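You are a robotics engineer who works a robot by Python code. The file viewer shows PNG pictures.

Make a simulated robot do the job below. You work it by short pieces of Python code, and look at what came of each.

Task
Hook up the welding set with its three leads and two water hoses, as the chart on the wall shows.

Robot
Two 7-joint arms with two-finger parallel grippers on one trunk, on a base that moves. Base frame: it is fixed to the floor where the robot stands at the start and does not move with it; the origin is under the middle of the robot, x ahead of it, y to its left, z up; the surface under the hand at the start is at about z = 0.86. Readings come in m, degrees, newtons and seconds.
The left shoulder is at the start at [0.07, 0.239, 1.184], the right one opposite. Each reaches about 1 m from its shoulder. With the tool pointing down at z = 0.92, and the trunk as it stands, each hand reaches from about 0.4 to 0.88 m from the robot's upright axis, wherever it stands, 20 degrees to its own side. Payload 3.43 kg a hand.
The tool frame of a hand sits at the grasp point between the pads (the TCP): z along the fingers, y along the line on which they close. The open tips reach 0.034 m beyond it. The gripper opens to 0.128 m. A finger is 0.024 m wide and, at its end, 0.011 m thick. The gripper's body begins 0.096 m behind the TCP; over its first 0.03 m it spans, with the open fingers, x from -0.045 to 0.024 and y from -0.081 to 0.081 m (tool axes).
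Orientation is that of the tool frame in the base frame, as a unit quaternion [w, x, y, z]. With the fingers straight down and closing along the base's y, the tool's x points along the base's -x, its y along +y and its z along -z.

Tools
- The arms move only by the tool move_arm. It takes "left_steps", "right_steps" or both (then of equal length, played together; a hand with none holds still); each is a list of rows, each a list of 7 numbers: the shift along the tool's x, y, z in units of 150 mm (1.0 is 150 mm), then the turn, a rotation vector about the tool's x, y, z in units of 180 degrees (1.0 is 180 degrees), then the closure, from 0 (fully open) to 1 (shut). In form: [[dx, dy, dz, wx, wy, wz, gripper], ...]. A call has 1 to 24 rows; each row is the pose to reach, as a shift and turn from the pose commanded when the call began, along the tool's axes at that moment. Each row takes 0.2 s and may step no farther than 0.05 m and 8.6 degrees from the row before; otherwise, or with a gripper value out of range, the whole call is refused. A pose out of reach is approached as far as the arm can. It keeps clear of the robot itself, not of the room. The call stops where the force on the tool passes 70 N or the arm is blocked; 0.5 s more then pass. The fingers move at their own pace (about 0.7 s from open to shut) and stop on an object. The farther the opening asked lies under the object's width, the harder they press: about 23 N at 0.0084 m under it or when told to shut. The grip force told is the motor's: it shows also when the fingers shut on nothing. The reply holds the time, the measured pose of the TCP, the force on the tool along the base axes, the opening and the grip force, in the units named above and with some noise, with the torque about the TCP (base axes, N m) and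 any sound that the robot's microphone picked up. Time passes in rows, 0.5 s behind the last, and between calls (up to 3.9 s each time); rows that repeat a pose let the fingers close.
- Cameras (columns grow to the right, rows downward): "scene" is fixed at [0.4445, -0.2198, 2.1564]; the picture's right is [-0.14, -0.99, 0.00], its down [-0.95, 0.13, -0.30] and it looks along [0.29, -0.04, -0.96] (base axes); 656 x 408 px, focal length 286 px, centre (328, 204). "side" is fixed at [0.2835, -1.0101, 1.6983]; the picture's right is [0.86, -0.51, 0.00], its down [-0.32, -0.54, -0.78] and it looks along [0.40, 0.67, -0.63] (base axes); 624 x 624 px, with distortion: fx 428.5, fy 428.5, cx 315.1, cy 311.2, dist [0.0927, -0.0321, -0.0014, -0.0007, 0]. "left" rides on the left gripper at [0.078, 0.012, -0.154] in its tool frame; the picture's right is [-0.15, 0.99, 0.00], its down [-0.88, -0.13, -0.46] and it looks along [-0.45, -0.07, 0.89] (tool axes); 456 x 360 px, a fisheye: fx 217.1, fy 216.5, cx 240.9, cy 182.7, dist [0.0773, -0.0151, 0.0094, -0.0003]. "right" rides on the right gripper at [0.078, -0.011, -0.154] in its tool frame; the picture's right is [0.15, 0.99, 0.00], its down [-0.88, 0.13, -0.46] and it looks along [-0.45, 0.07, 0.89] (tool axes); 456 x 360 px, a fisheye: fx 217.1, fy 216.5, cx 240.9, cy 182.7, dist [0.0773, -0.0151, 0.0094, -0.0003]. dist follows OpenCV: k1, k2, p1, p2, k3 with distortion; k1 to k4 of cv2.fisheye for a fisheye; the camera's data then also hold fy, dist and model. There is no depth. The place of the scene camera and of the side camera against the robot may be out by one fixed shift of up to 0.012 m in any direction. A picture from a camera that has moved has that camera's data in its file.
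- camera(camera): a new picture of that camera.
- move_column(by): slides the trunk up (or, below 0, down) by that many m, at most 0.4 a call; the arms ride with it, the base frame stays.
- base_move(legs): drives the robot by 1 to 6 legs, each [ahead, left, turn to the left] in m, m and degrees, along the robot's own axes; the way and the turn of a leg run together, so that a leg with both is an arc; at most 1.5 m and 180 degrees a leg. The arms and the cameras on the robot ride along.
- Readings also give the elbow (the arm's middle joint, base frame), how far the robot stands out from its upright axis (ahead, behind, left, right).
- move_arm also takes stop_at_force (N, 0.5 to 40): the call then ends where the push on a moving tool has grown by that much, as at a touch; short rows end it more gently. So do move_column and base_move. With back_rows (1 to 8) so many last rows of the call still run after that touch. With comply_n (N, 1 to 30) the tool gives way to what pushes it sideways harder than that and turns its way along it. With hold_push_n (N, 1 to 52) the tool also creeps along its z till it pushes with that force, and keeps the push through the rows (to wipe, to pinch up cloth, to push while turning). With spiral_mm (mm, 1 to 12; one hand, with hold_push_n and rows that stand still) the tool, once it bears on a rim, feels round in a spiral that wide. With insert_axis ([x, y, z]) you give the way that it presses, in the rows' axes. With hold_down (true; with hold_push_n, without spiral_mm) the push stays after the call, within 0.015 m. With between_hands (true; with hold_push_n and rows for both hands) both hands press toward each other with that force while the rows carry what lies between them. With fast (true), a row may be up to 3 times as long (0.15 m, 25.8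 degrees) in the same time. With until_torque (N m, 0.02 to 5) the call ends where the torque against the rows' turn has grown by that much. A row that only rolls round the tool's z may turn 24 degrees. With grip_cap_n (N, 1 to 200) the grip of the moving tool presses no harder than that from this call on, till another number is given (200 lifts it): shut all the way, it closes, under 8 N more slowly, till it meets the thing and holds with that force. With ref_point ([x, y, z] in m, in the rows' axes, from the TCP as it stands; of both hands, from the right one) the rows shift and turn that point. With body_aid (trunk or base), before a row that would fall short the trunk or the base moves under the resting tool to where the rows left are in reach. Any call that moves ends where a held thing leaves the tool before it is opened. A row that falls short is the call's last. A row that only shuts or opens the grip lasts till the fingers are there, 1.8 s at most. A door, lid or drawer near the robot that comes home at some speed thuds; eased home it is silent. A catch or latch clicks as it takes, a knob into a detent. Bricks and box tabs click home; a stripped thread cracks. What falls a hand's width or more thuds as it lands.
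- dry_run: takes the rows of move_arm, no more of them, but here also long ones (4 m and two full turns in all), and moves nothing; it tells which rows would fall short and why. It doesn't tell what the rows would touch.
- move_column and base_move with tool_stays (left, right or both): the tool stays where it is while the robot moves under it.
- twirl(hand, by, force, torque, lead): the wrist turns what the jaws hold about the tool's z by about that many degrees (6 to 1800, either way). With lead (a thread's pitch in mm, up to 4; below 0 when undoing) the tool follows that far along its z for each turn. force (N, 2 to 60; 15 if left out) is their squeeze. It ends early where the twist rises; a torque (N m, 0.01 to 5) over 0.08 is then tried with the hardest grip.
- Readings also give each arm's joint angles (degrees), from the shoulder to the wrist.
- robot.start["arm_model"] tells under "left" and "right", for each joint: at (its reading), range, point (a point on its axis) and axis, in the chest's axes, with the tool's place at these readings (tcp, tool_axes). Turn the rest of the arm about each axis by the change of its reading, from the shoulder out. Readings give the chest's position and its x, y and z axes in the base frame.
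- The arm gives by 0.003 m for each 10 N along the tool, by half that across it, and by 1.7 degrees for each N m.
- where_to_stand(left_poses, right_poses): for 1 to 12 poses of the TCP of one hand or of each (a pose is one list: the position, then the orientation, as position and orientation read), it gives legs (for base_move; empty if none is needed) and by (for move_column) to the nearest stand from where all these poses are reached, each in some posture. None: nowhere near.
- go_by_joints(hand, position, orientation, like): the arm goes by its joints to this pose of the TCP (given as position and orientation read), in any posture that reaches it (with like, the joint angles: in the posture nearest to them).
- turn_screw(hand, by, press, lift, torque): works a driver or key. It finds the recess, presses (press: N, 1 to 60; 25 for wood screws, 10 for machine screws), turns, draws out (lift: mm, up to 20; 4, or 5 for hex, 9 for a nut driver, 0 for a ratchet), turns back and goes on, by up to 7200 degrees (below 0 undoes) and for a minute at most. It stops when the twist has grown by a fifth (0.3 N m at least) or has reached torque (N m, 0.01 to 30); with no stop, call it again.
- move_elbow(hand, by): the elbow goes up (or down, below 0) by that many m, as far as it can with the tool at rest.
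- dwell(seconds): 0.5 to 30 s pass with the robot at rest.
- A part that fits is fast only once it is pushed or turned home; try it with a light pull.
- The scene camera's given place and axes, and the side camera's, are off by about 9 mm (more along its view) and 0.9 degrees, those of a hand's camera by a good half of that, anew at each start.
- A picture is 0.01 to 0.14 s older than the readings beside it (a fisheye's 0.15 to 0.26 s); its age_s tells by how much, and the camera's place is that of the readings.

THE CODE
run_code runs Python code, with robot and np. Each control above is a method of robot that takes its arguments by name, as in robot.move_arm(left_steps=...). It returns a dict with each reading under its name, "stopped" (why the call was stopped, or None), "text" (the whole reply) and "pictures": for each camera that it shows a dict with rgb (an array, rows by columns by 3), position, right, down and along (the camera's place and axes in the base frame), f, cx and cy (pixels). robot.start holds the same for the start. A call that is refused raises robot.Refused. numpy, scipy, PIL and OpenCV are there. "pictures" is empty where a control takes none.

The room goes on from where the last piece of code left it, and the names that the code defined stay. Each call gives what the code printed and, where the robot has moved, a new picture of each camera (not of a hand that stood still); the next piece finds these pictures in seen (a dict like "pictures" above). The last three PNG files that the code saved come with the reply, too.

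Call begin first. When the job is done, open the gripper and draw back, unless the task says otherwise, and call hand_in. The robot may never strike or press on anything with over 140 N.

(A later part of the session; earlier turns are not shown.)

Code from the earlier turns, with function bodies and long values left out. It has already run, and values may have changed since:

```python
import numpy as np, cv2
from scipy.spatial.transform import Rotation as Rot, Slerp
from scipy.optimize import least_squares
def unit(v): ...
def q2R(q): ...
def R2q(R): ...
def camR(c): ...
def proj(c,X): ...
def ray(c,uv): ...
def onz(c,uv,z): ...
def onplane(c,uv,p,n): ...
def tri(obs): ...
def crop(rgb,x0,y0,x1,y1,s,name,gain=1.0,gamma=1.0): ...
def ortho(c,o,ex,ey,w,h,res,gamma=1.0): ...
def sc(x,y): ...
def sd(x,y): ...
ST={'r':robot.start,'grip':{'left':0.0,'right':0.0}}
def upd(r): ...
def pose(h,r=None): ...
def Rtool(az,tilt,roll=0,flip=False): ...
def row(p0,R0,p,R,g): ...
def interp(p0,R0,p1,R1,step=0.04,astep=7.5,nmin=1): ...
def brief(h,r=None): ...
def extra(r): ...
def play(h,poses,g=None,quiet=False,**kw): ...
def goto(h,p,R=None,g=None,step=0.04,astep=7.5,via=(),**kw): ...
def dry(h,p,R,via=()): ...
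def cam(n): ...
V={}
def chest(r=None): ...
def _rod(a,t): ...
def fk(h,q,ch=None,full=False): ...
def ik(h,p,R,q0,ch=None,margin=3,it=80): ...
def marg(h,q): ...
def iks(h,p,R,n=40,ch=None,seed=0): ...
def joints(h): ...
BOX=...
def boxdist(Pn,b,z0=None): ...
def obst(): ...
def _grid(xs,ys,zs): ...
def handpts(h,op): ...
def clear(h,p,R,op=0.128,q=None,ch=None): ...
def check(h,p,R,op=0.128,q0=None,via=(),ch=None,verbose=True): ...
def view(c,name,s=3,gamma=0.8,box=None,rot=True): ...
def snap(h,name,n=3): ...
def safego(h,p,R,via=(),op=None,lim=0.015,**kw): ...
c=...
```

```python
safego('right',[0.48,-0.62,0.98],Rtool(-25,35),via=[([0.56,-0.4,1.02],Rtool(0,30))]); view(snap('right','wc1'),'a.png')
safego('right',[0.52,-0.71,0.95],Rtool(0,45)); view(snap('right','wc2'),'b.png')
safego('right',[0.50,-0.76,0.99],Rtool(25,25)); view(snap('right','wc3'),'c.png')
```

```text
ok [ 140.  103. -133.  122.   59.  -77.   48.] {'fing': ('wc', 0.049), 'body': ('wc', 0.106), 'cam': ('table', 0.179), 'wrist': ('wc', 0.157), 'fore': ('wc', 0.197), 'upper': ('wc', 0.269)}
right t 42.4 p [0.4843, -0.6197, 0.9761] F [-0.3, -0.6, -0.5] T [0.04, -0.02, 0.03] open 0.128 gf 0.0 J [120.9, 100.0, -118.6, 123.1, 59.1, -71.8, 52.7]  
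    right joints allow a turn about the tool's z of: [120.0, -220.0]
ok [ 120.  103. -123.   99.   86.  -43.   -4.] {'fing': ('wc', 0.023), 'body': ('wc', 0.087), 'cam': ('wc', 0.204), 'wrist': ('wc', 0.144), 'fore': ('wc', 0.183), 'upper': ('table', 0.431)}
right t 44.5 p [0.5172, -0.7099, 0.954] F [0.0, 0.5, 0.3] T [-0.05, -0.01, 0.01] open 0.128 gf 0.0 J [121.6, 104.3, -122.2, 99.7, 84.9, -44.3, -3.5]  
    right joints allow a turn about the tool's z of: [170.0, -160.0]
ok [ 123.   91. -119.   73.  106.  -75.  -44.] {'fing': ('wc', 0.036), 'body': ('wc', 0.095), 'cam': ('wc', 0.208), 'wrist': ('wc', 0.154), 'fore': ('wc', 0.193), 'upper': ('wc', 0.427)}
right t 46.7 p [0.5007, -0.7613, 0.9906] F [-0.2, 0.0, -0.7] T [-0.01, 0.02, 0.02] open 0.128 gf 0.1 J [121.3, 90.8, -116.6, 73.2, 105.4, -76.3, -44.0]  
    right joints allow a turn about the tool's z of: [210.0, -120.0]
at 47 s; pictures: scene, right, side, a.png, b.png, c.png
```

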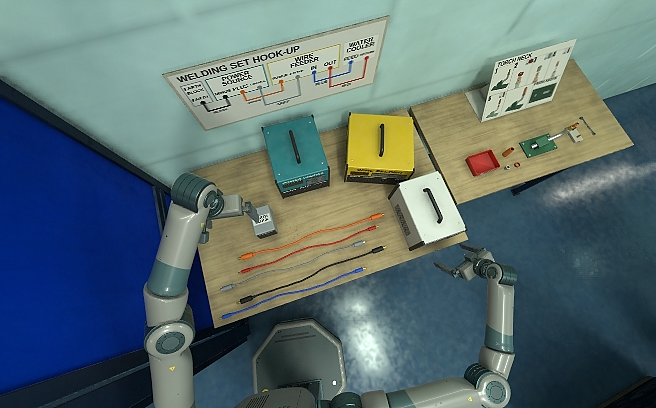

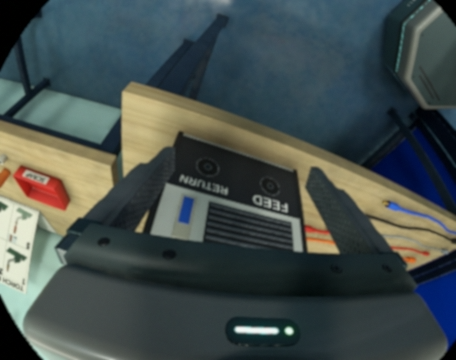

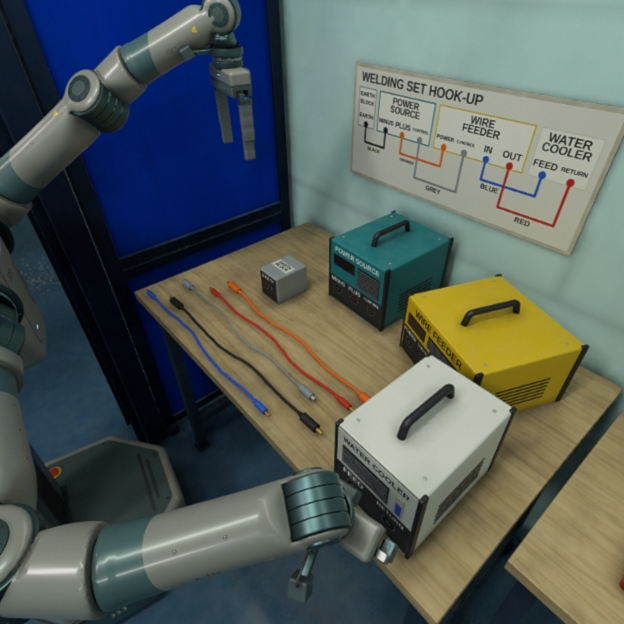

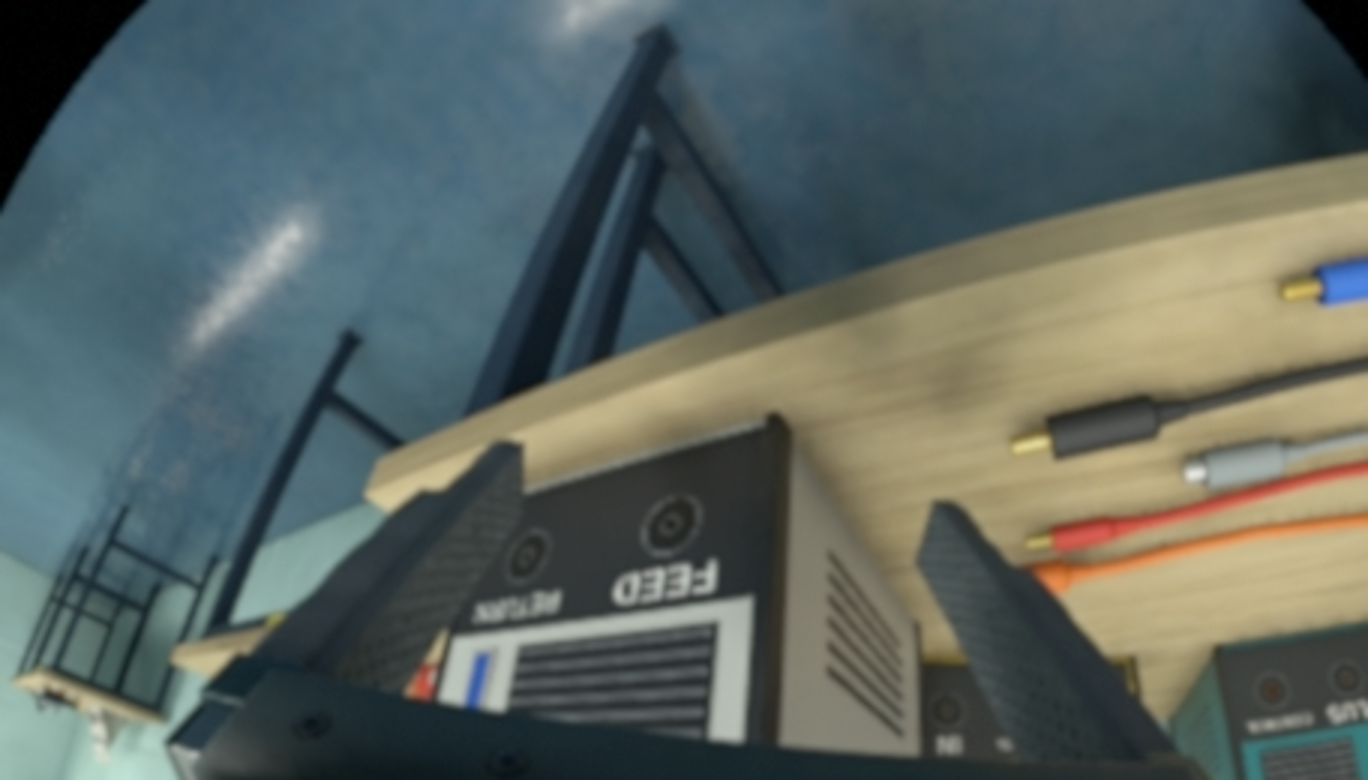

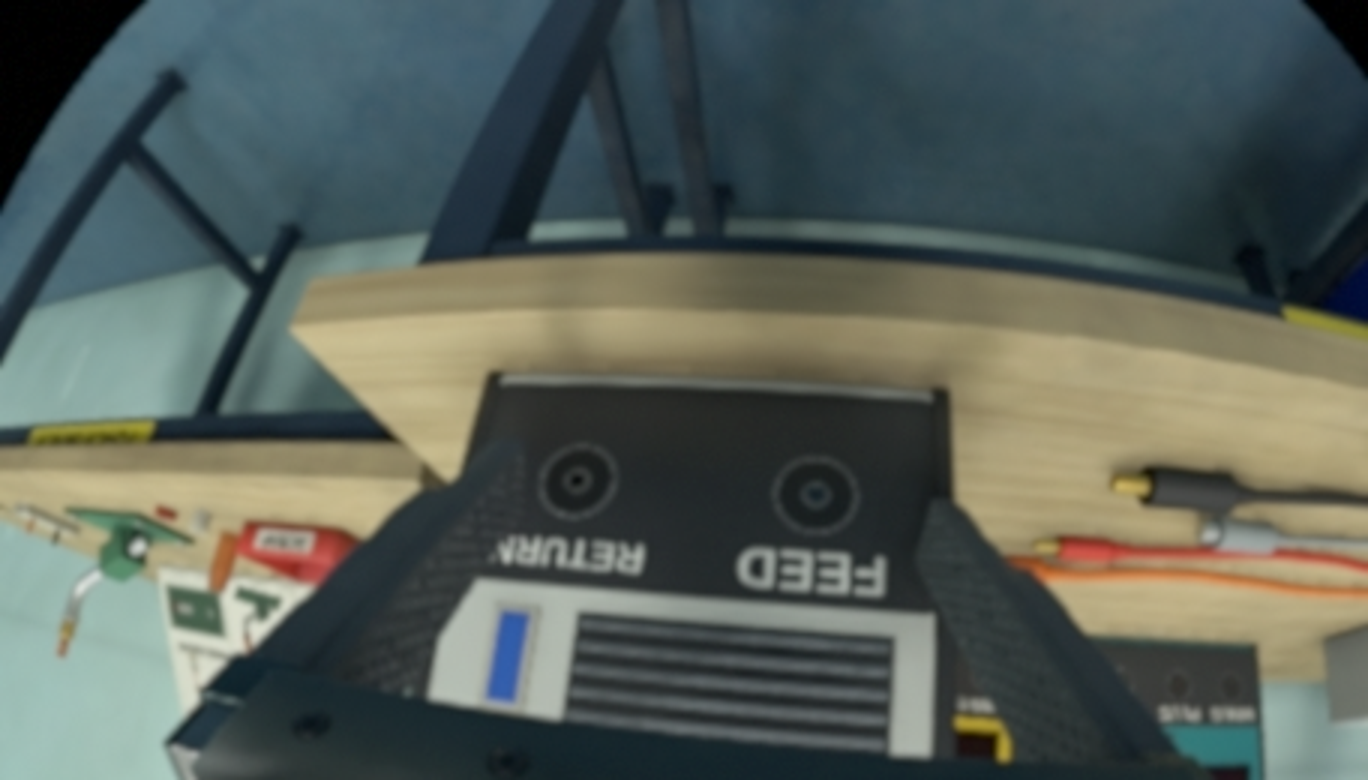

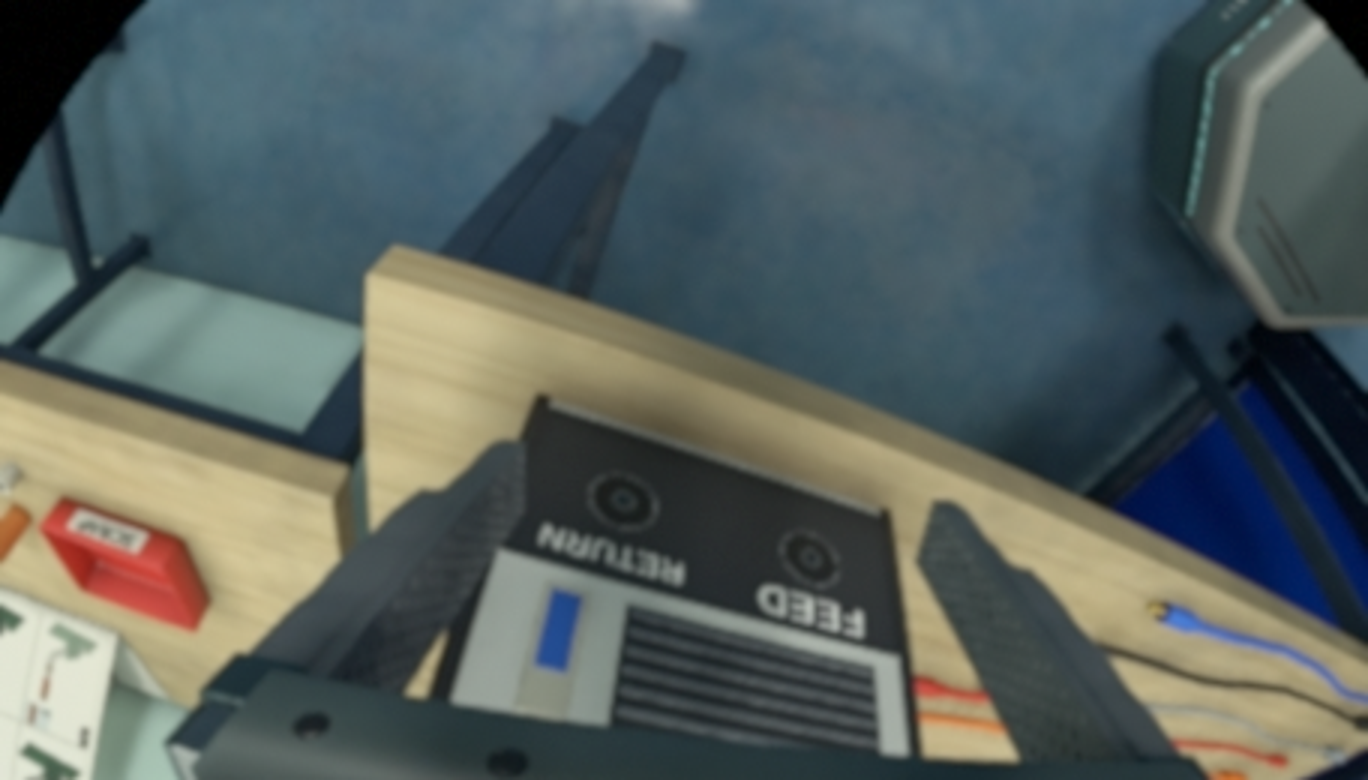

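```python
OB={'ps1':{'pC':(551,440),'PLUS':(695,457),'MINUS':(838,479),'POWER':(267,398),'wC':(151,369),'IN':(46,343),'EARTH':(1322,365)},
'wf1':{'IN':(594,563),'wC':(732,560),'POWER':(882,557),'pC':(1237,501)},
'wf2':{'OUT':(507,545),'IN':(618,537),'wC':(761,525)},
'wf3':{'OUT':(256,437),'IN':(417,458),'wC':(604,483),'POWER':(796,511),'pC':(1204,552),'PLUS':(1358,567)},
'ps2':{'POWER':(131,415),'PLUS':(687,483),'MINUS':(884,509)},
'ps3':{'POWER':(90,232),'pC':(514,410),'PLUS':(687,478),'MINUS':(826,533)},
'eb1':{'pC':(158,479),'PLUS':(263,497),'EARTH':(694,482)},
'eb2':{'pC':(115,408),'PLUS':(247,471),'EARTH':(808,546)},
'wc1':{'RETURN':(528,555),'FEED':(672,524),'wC':(947,709),'pC':(1272,690),'PLUS':(1346,678)},
'wc2':{'RETURN':(578,481),'FEED':(815,494),'PLUS':(1178,685),'MINUS':(1231,686)},
'wc3':{'RETURN':(623,500),'FEED':(809,558)}}
u3=lambda p:((p[0]+.5)/3-.5,(p[1]+.5)/3-.5)
OB={k:{n:np.array(u3(p)) for n,p in v.items()} for k,v in OB.items()}
lib5=r'''
CAL={'left':np.zeros(6),'right':np.zeros(6)}
def cc(c,x=None):
    """camera with mount correction (shift and turn in camera axes)"""
    if x is None: x=CAL[c['hand']]
    R=camR(c); R2=R@Rot.from_rotvec(x[3:6]).as_matrix(); d=dict(c)
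    d['position']=c['position']+R@x[:3]; d['right'],d['down'],d['along']=R2.T
    return d
'''
exec(lib5)
V['ps1']['hand']='right'
def ba(OB,fixed={},prior=True):
    names=sorted({n for v in OB.values() for n in v if n not in fixed})
    X0=np.array([tri([(V[k],v[n]) for k,v in OB.items() if n in v])[0] for n in names])
    def f(x):
        X=dict(zip(names,x[6:].reshape(-1,3))); X.update(fixed); res=[]
        for k,v in OB.items():
            c=cc(V[k],x[:6])
            res+=list((proj(c,[X[n] for n in v])-np.array(list(v.values()))).ravel())
        return np.r_[np.array(res)/0.3,x[:3]/0.005,x[3:6]/0.01]
    s=least_squares(f,np.r_[np.zeros(6),X0.ravel()],loss='soft_l1',x_scale=0.001)
    cov=np.linalg.inv(s.jac.T@s.jac); sdv=np.sqrt(np.diag(cov))
    print('cal mm',s.x[:3]*1e3,'deg',np.degrees(s.x[3:6]),'sd',sdv[:3]*1e3,np.degrees(sdv[3:6]),'rms px',np.sqrt(np.mean((s.fun[:-6]*0.3)**2)))
    i=0
    for k,v in OB.items():
        print(k,(s.fun[i:i+2*len(v)]*0.3).round(1)); i+=2*len(v)
    X=dict(zip(names,s.x[6:].reshape(-1,3)))
    for j,n in enumerate(names): print(n,X[n],(sdv[6+3*j:9+3*j]*1e3).round(1))
    return s.x[:6],X
cal,SK=ba(OB)
```

```text
cal mm [-2.8447  2.8787 -1.9414] deg [0.8342 0.0696 0.1957] sd [0.5827 1.8616 0.5492] [0.1262 0.0775 0.0481] rms px 2.7917256294285773
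ps1 [-0.  -0.8 -0.1 -0.6  0.1 -1.  -0.3 -0.4 -0.  -0.3 -0.  -0.5 -0.4 -0.4]
wf1 [-0.3 -0.2 -0.7  0.2 -0.6 -0.2 -0.8 -0.5]
wf2 [ 0.2 -0.7  1.2  0.1  0.9  0. ]
wf3 [-0.2  0.2 -0.   0.2 -0.1 -0.1  0.6  0.1  0.4  0.5 -0.2  0.3]
ps2 [ 0.3 -0.2 -0.  -0.4 -0.1 -0.1]
ps3 [-0.2  0.4 -0.1  0.9  0.3  0.4 -0.2  0.7]
eb1 [1.2 0.1 0.6 0.4 0.  0.2]
eb2 [-0.2 -0.  -0.3 -0.2  0.3  0.1]
wc1 [-0.1  0.6  0.   0.2 25.9  0.3 -0.4 -0.3 -0.3 -0.5]
wc2 [ 0.1 -0.3  0.  -0.1  0.7  0.7  0.4  0.8]
wc3 [-0.  0.  0. -0.]
EARTH [ 0.7116 -0.0053  0.9137] [0.8 0.8 1.7]
FEED [ 0.5681 -0.6796  0.9109] [0.6 0.8 1.7]
IN [ 0.8906 -0.5619  0.9126] [1.7 1.3 1.6]
MINUS [ 0.8923 -0.126   0.9119] [1.2 0.9 1.7]
OUT [ 0.8662 -0.619   0.9151] [2.6 3.  1.6]
PLUS [ 0.9014 -0.1976  0.9122] [0.8 0.8 1.7]
POWER [ 0.9209 -0.426   0.9121] [1.  0.8 1.7]
RETURN [ 0.5829 -0.7684  0.9116] [0.6 0.8 1.8]
pC [ 0.9125 -0.2686  0.9121] [0.9 0.8 1.6]
wC [ 0.9077 -0.4952  0.9116] [1.4 0.8 1.6]
at 47 s; pictures: none, as the robot has not moved
```

```python
OB['wc1']['IN']=OB['wc1'].pop('wC')
cal,SK=ba(OB); CAL['right']=cal
S=seen['scene']; D=seen['side']
crop(S['rgb'],0,60,360,408,3,'a.png',gamma=0.6); crop(D['rgb'],0,0,330,500,2,'b.png',gamma=0.6)
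```

```text
cal mm [-2.8341  2.7119 -1.8661] deg [0.8304 0.032  0.2028] sd [0.577  1.8022 0.5276] [0.1254 0.0695 0.0474] rms px 0.43092221313686574
ps1 [-0.  -0.8 -0.1 -0.6  0.1 -1.  -0.3 -0.4 -0.1 -0.4  0.1 -0.5 -0.4 -0.4]
wf1 [-0.3 -0.1 -0.7  0.1 -0.5 -0.2 -0.8 -0.4]
wf2 [ 0.2 -0.8  1.3  0.1  0.8  0. ]
wf3 [-0.2  0.2 -0.1  0.1  0.1  0.1  0.6  0.1  0.4  0.5 -0.2  0.3]
ps2 [ 0.3 -0.2 -0.  -0.5 -0.1 -0.1]
ps3 [-0.2  0.4 -0.1  0.9  0.2  0.4 -0.2  0.7]
eb1 [1.2 0.1 0.7 0.4 0.  0.2]
eb2 [-0.1 -0.  -0.3 -0.1  0.3  0.1]
wc1 [-0.1  0.6  0.   0.3 -0.3 -0.3 -0.2 -0.5  0.1  0.3]
wc2 [ 0.1 -0.3 -0.  -0.1  0.8  0.7  0.5  0.8]
wc3 [ 0.   0.   0.1 -0. ]
EARTH [ 0.7117 -0.0054  0.9136] [0.8 0.8 1.6]
FEED [ 0.5682 -0.6798  0.9107] [0.6 0.8 1.6]
IN [ 0.891  -0.5625  0.9122] [1.  1.  1.6]
MINUS [ 0.8924 -0.1261  0.9118] [1.2 0.9 1.6]
OUT [ 0.8659 -0.6188  0.915 ] [2.6 3.  1.6]
PLUS [ 0.9016 -0.1978  0.912 ] [0.8 0.7 1.6]
POWER [ 0.9208 -0.4261  0.912 ] [1.  0.8 1.6]
RETURN [ 0.5829 -0.7686  0.9115] [0.6 0.8 1.7]
pC [ 0.9125 -0.2688  0.9119] [0.9 0.8 1.6]
wC [ 0.9065 -0.4948  0.9119] [1.3 0.8 1.5]
at 47 s; pictures: a.png, b.png
```

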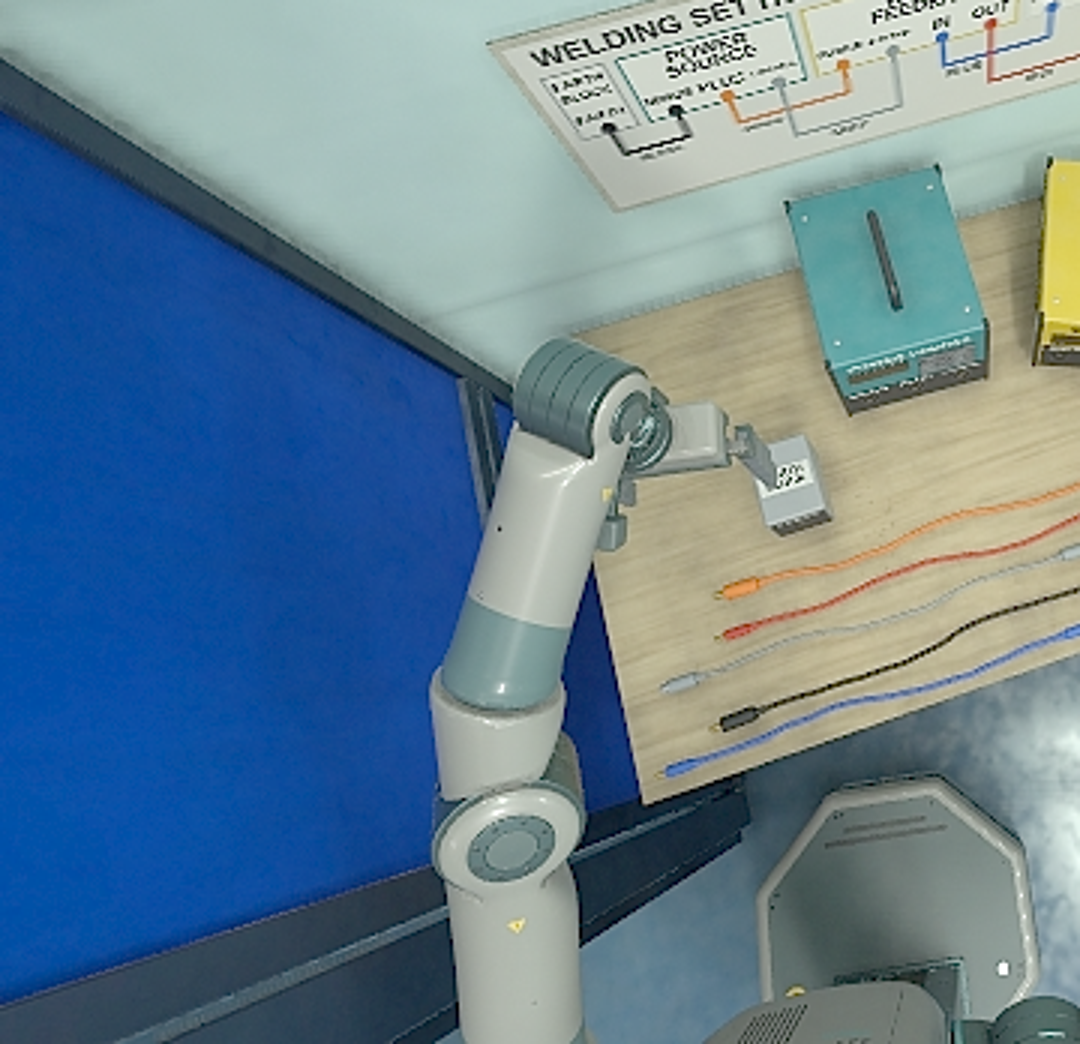

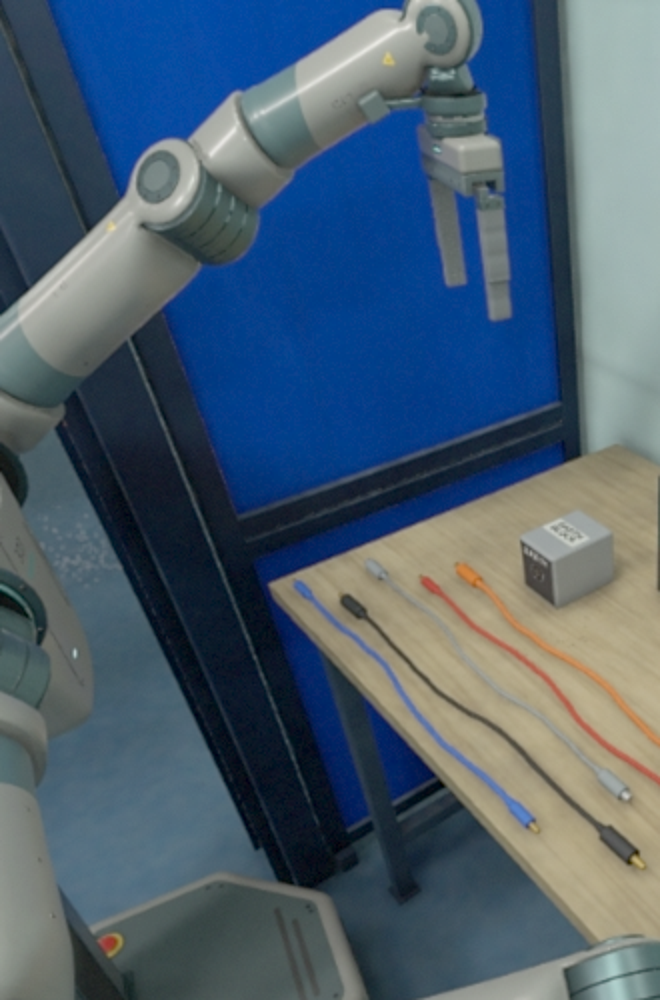

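```python
BOX['screen']=(0.15,0.39,10.6,0.1,1.0,2.2)
safego('right',[0.42,-0.55,1.2],Rtool(0,20),via=[([0.44,-0.72,1.1],Rtool(15,25))])
r=upd(robot.base_move(legs=[[0.0,-0.12,0],[0.13,-0.16,0]])); print(r['text'])
```

```text
ok [ 136.   89.  -94.  115.  100. -109.   28.] {'fing': ('wc', 0.066), 'body': ('wc', 0.11), 'cam': ('wc', 0.22), 'wrist': ('wc', 0.168), 'fore': ('wc', 0.208), 'upper': ('table', 0.43)}
right t 50.1 p [0.4188, -0.5471, 1.198] F [-0.2, 0.1, -0.1] T [0.0, 0.0, 0.0] open 0.128 gf 0.0 J [133.8, 88.9, -91.6, 115.8, 100.3, -109.6, 28.5]  
    right joints allow a turn about the tool's z of: [140.0, -200.0]
time: 53.4
left_position: [0.8069, -0.2542, 1.3599]
left_orientation: [-0.001, -0.001, 1.0, 0.001]
left_contact_force: [-0.5, 0.7, 0.0]
left_wrist_torque: [0.0, -0.01, 0.0]
left_opening: 0.128
left_finger_force: 0.1
left_joint angles: [128.4, -7.8, -113.3, 21.5, -49.5, 115.4, -149.3]
left_elbow: [0.5356, -0.1241, 1.4346]
right_position: [0.5468, -0.8213, 1.1991]
right_orientation: [0.173, -0.002, 0.985, 0.0]
right_contact_force: [0.9, 0.4, 0.5]
right_wrist_torque: [-0.02, 0.01, 0.02]
right_opening: 0.128
right_finger_force: 0.1
right_joint angles: [133.8, 88.8, -91.5, 115.9, 100.4, -109.6, 28.7]
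right_elbow: [0.2317, -0.9412, 1.2117]
trunk travel left (down, up): [-0.664, 0.276]
robot x, y, heading: [0.1299, -0.2773, -0.3]
stands out: [0.735, 0.299, 0.305, 0.74]
chest position: [0.1325, -0.277, 1.1847]
chest axes: [[1.0, 0.0009, -0.0029], [-0.0009, 1.0, 0.0018], [0.0029, -0.0018, 1.0]]
at 53 s; pictures: scene, right, left, side
```

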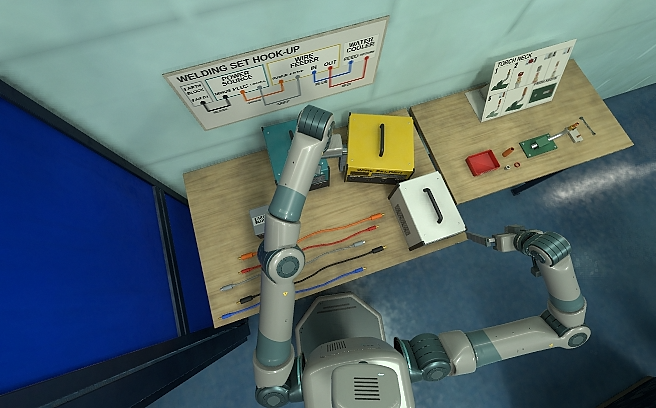

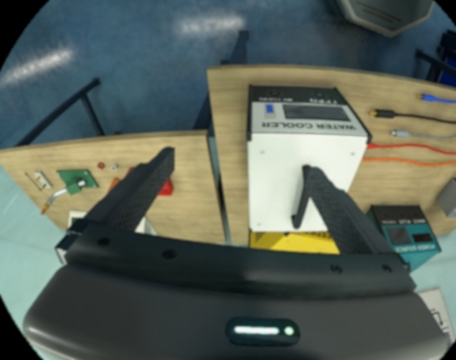

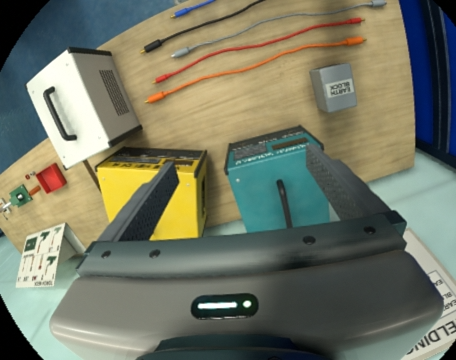

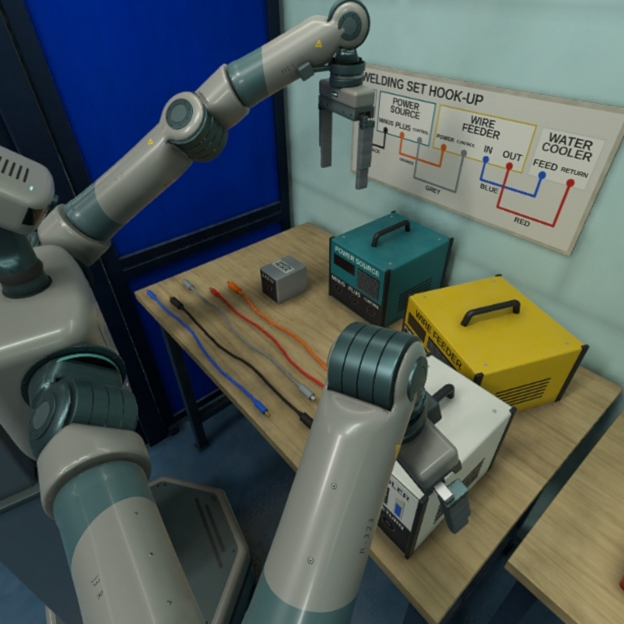

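```python
for p,R in (([0.74,-0.28,1.25],Rtool(-30,25)),([0.84,-0.55,0.98],Rtool(-60,45)),([0.86,-0.62,0.93],Rtool(-12,15,roll=-45)),([0.86,-0.62,0.93],Rtool(-12,15,roll=-45,flip=True))):
    print(p,R[:,2])
    for m,q,e in [s for s in iks('left',p,R,n=80) if s[2][2]>1.15][:7]: print(round(m),q.round(0),e)
```

```text
[0.74, -0.28, 1.25] [ 0.366  -0.2113 -0.9063]
33 [ 135.   18. -110.   95.  -64.   65. -139.] [0.4998 0.071  1.4718]
32 [ 138.   17. -114.   95.  119.  -62.   39.] [0.4878 0.0636 1.4865]
29 [117.  20. -84.  95.  99. -86.  48.] [0.5638 0.0838 1.3763]
27 [ 142.   15. -120.   95.  125.  -58.   36.] [0.4704 0.0508 1.506 ]
22 [ 145.   13. -125.   95.  -50.   54. -147.] [0.4555 0.0379 1.5212]
21 [ 145.   13. -126.   95.  -50.   54. -148.] [0.454  0.0365 1.5225]
15 [ 105.   17.  -66.   95.   88. -100.   49.] [0.5977 0.0642 1.3073]
[0.84, -0.55, 0.98] [ 0.3536 -0.6124 -0.7071]
19 [ 86.  -4. -90.  68.  74. -45.  17.] [ 0.6224 -0.0951  1.1543]
19 [ 89.  -4. -95.  68.  78. -42.  19.] [ 0.6232 -0.0959  1.1746]
17 [  97.   -6. -109.   68.   89.  -31.   21.] [ 0.6195 -0.1072  1.2277]
14 [ 104.   -9. -121.   68.  103.  -22.   18.] [ 0.609  -0.1273  1.2701]
14 [ 105.   -9. -122.   68.  105.  -21.   18.] [ 0.6076 -0.1298  1.274 ]
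14 [ 105.   -9. -123.   68.  106.  -21.   17.] [ 0.6071 -0.1308  1.2754]
7 [ 113.  -16. -140.   68.  156.  -10.  -17.] [ 0.5803 -0.1759  1.3219]
[0.86, -0.62, 0.93] [ 0.1112 -0.7219 -0.683 ]
[0.86, -0.62, 0.93] [ 0.1112 -0.7219 -0.683 ]
at 53 s; pictures: none, as the robot has not moved
```

```python
r=upd(robot.go_by_joints(hand='left',position=[0.74,-0.28,1.27],orientation=R2q(Rtool(-30,25)),like=[135,18,-110,95,116,-65,41])); brief('left')
snap('left','L0')
safego('left',[0.82,-0.46,0.97],Rtool(-55,40)); view(snap('left','L1'),'a.png')
safego('left',[0.84,-0.40,0.95],Rtool(-20,50)); view(snap('left','L2'),'b.png')
safego('left',[0.83,-0.22,0.95],Rtool(-5,50)); view(snap('left','L3'),'c.png')
```

```text
left t 60.2 p [0.7404, -0.281, 1.2691] F [0.4, -0.2, 0.7] T [0.0, 0.0, 0.02] open 0.128 gf 0.1 J [138.0, 18.1, -110.9, 93.4, 119.4, -66.0, 38.9]  
ok [ 107.    2. -121.   84.   87.  -27.   37.] {'fing': ('wf', 0.033), 'body': ('wf', 0.076), 'cam': ('table', 0.158), 'wrist': ('ps', 0.14), 'fore': ('ps', 0.158), 'upper': ('screen', 0.268)}
left t 63.3 p [0.819, -0.4593, 0.9699] F [0.2, 0.1, 0.0] T [0.0, 0.0, 0.02] open 0.128 gf 0.0 J [107.2, 2.2, -120.6, 85.9, 84.6, -26.9, 38.9]  
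    left joints allow a turn about the tool's z of: [210.0, -140.0]
ok [ 101.    3. -118.   96.   41.  -56.   99.] {'fing': ('wf', 0.035), 'body': ('wf', 0.082), 'cam': ('table', 0.108), 'wrist': ('ps', 0.145), 'fore': ('ps', 0.166), 'upper': ('eb', 0.258)}
left t 65.4 p [0.8414, -0.4009, 0.9515] F [-0.6, -0.5, 0.4] T [-0.02, 0.0, -0.02] open 0.128 gf 0.1 J [100.7, 4.3, -116.9, 96.8, 39.6, -56.3, 99.6]  
    left joints allow a turn about the tool's z of: [300.0, -150.0]
ok [ 103.   21. -121.  112.   36.  -67.  108.] {'fing': ('ps', 0.039), 'body': ('ps', 0.108), 'cam': ('table', 0.108), 'wrist': ('table', 0.154), 'fore': ('table', 0.184), 'upper': ('eb', 0.255)}
left t 67.7 p [0.8277, -0.2206, 0.951] F [-1.1, -0.3, 0.6] T [-0.02, -0.03, 0.0] open 0.128 gf 0.0 J [103.4, 21.1, -120.6, 113.0, 36.6, -67.2, 108.5]  
    left joints allow a turn about the tool's z of: [300.0, -160.0]
at 68 s; pictures: scene, left, side, a.png, b.png, c.png
```

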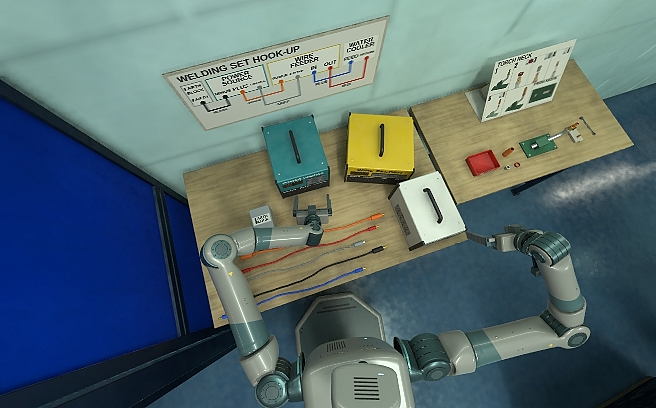

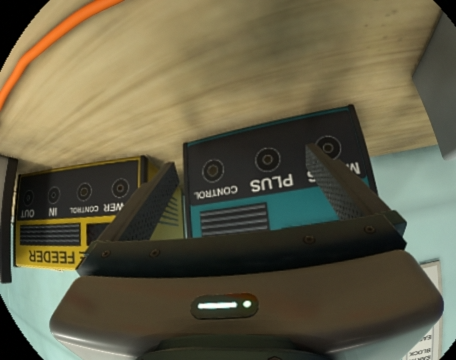

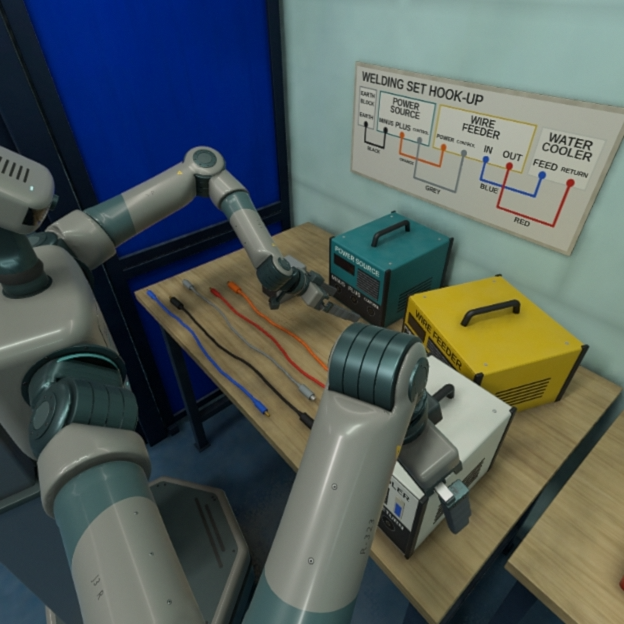

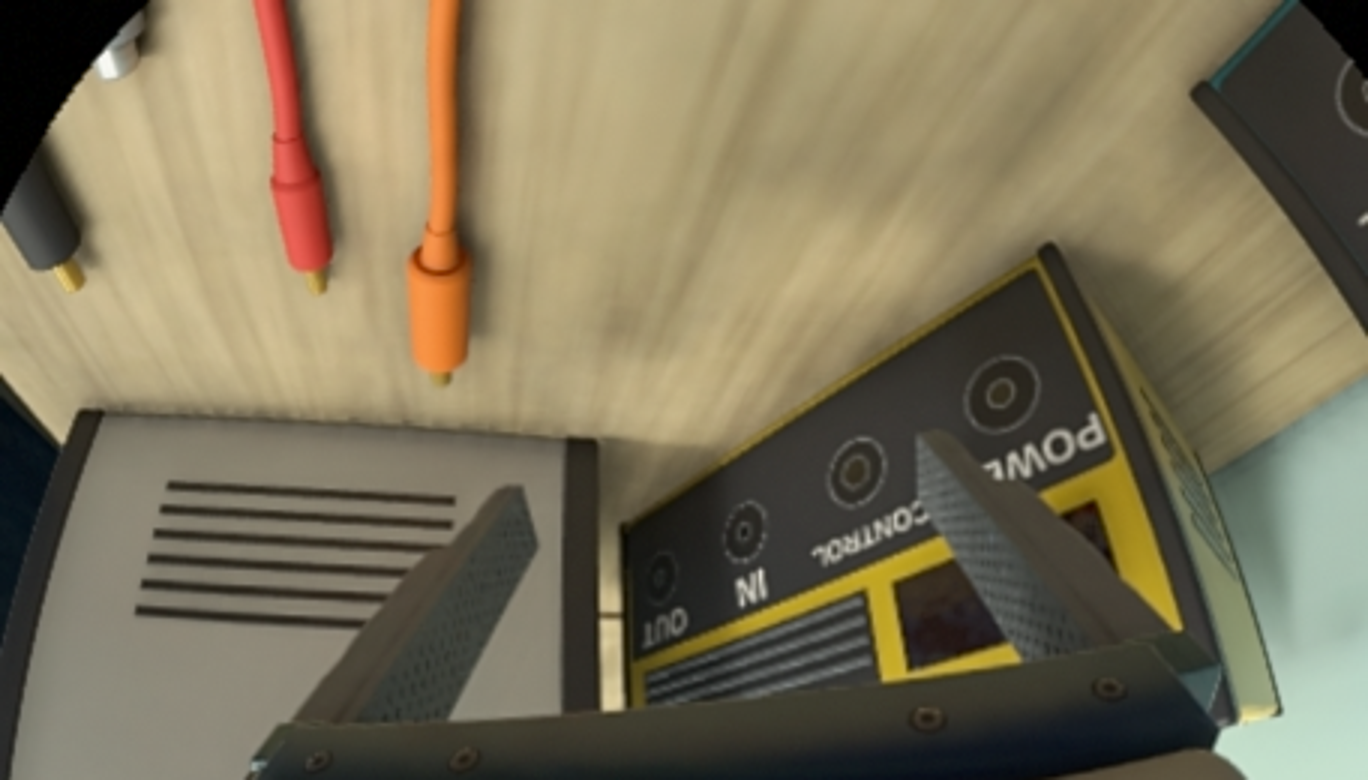

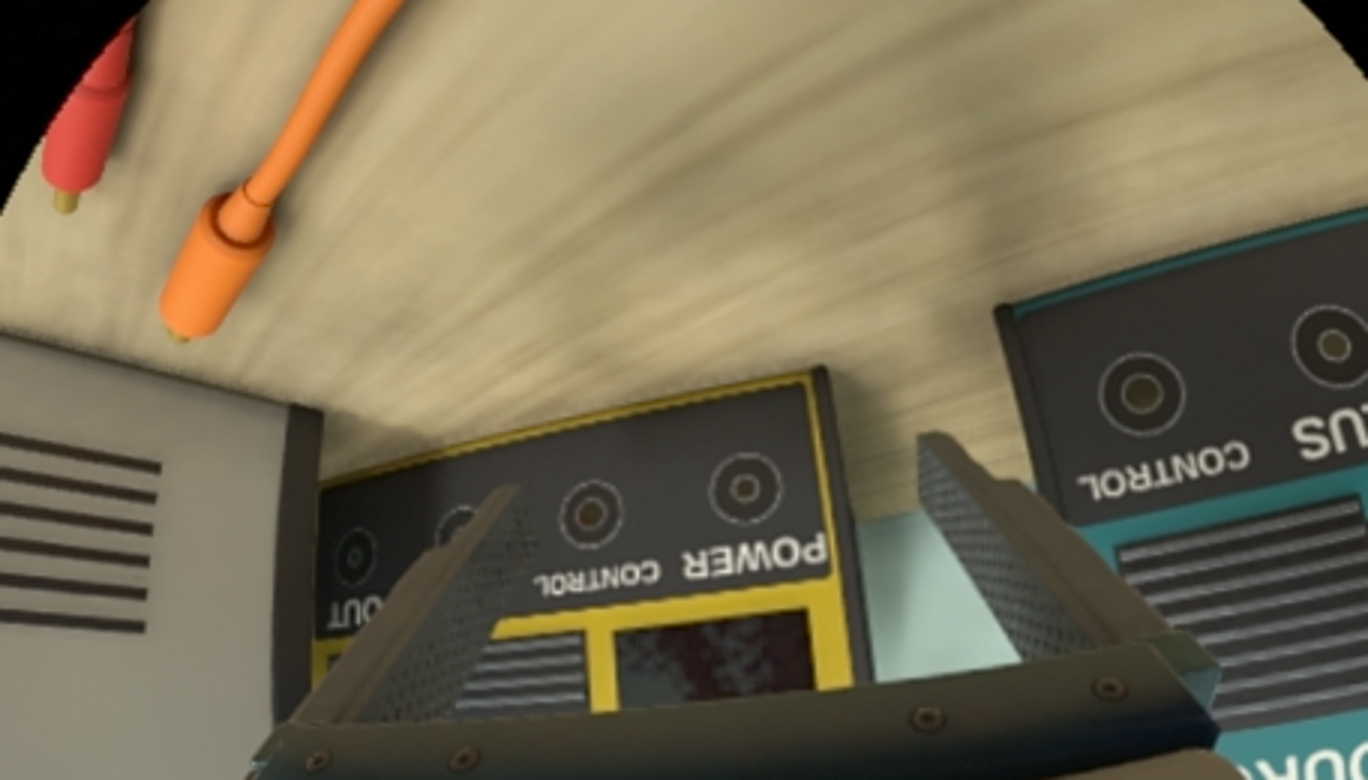

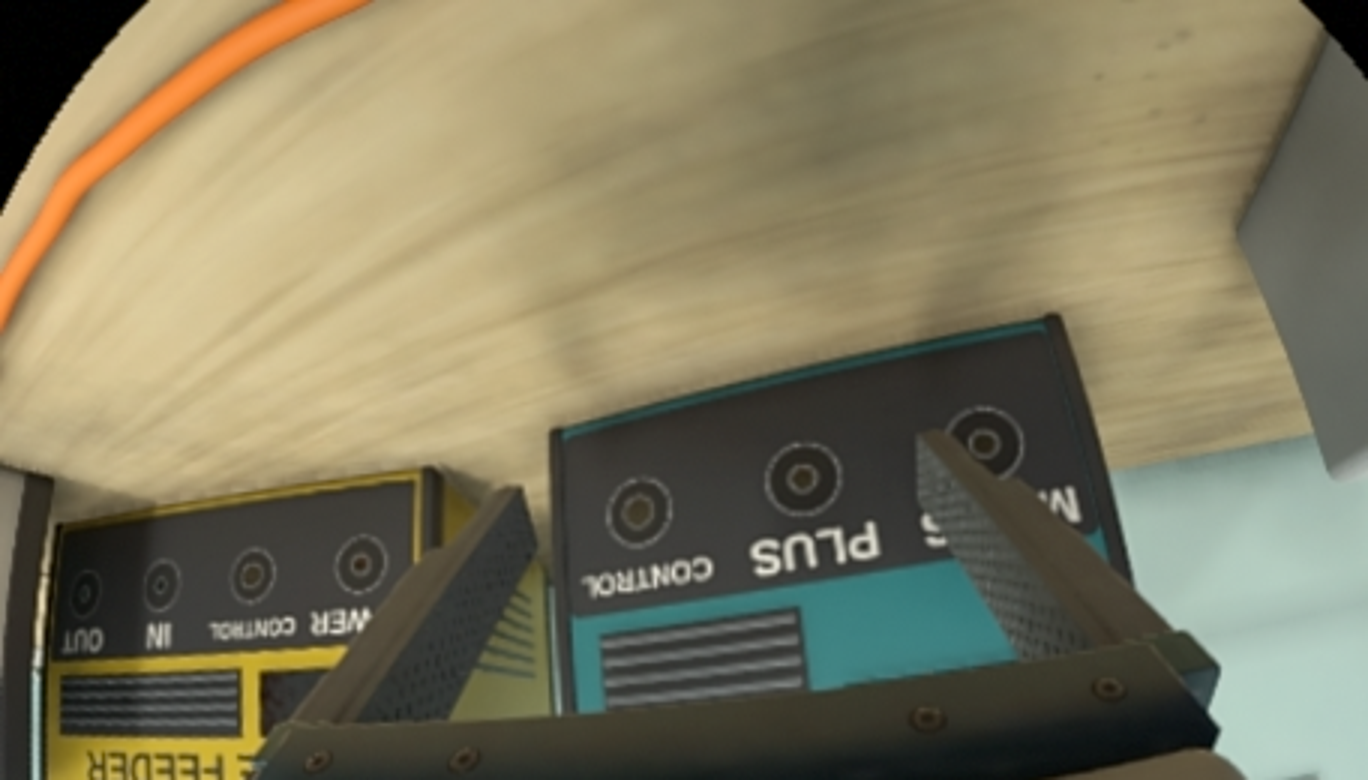

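```python
Rz=lambda a: Rot.from_euler('z',a,degrees=True).as_matrix()
safego('left',[0.79,-0.27,0.99],Rtool(-10,55)@Rz(90)); view(snap('left','L4'),'a.png')
safego('left',[0.82,-0.25,0.94],Rtool(-10,62,flip=True),via=[([0.79,-0.27,0.99],Rtool(-10,55)@Rz(170))]); view(snap('left','L5'),'b.png')
safego('left',[0.81,-0.46,0.95],Rtool(-48,55,flip=True)); view(snap('left','L6'),'c.png')
```

```text
ok [ 125.    0. -144.  119.   32.  -55.   52.] {'fing': ('table', 0.037), 'body': ('table', 0.106), 'cam': ('table', 0.108), 'wrist': ('table', 0.155), 'fore': ('table', 0.184), 'upper': ('screen', 0.264)}
left t 71.5 p [0.7914, -0.2684, 0.9906] F [1.2, -0.6, 0.8] T [0.0, 0.0, 0.0] open 0.128 gf 0.2 J [112.7, 13.4, -126.9, 119.4, 34.3, -67.5, 30.3]  
    left joints allow a turn about the tool's z of: [220.0, -250.0]
ok [ 114.    3. -146.  115.   18.  -64.  -35.] {'fing': ('ps', 0.047), 'body': ('table', 0.085), 'cam': ('ps', 0.18), 'wrist': ('table', 0.111), 'fore': ('table', 0.133), 'upper': ('screen', 0.309)}
left t 75.4 p [0.8193, -0.2508, 0.9392] F [-0.6, 0.0, 0.9] T [0.02, -0.01, -0.03] open 0.128 gf 0.1 J [102.2, 16.5, -127.6, 116.0, 17.6, -71.8, -58.7]  
    left joints allow a turn about the tool's z of: [130.0, -300.0]
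ok [ 106.    2. -127.   96.   23.  -28.  -76.] {'fing': ('wc', 0.036), 'body': ('table', 0.087), 'cam': ('wc', 0.154), 'wrist': ('table', 0.114), 'fore': ('table', 0.136), 'upper': ('eb', 0.255)}
left t 77.9 p [0.8117, -0.4615, 0.9514] F [0.8, -0.1, -0.7] T [0.02, -0.03, 0.01] open 0.128 gf 0.1 J [105.9, 2.0, -127.2, 96.2, 21.9, -29.3, -75.4]  
    left joints allow a turn about the tool's z of: [140.0, -290.0]
at 78 s; pictures: scene, left, side, a.png, b.png, c.png
```

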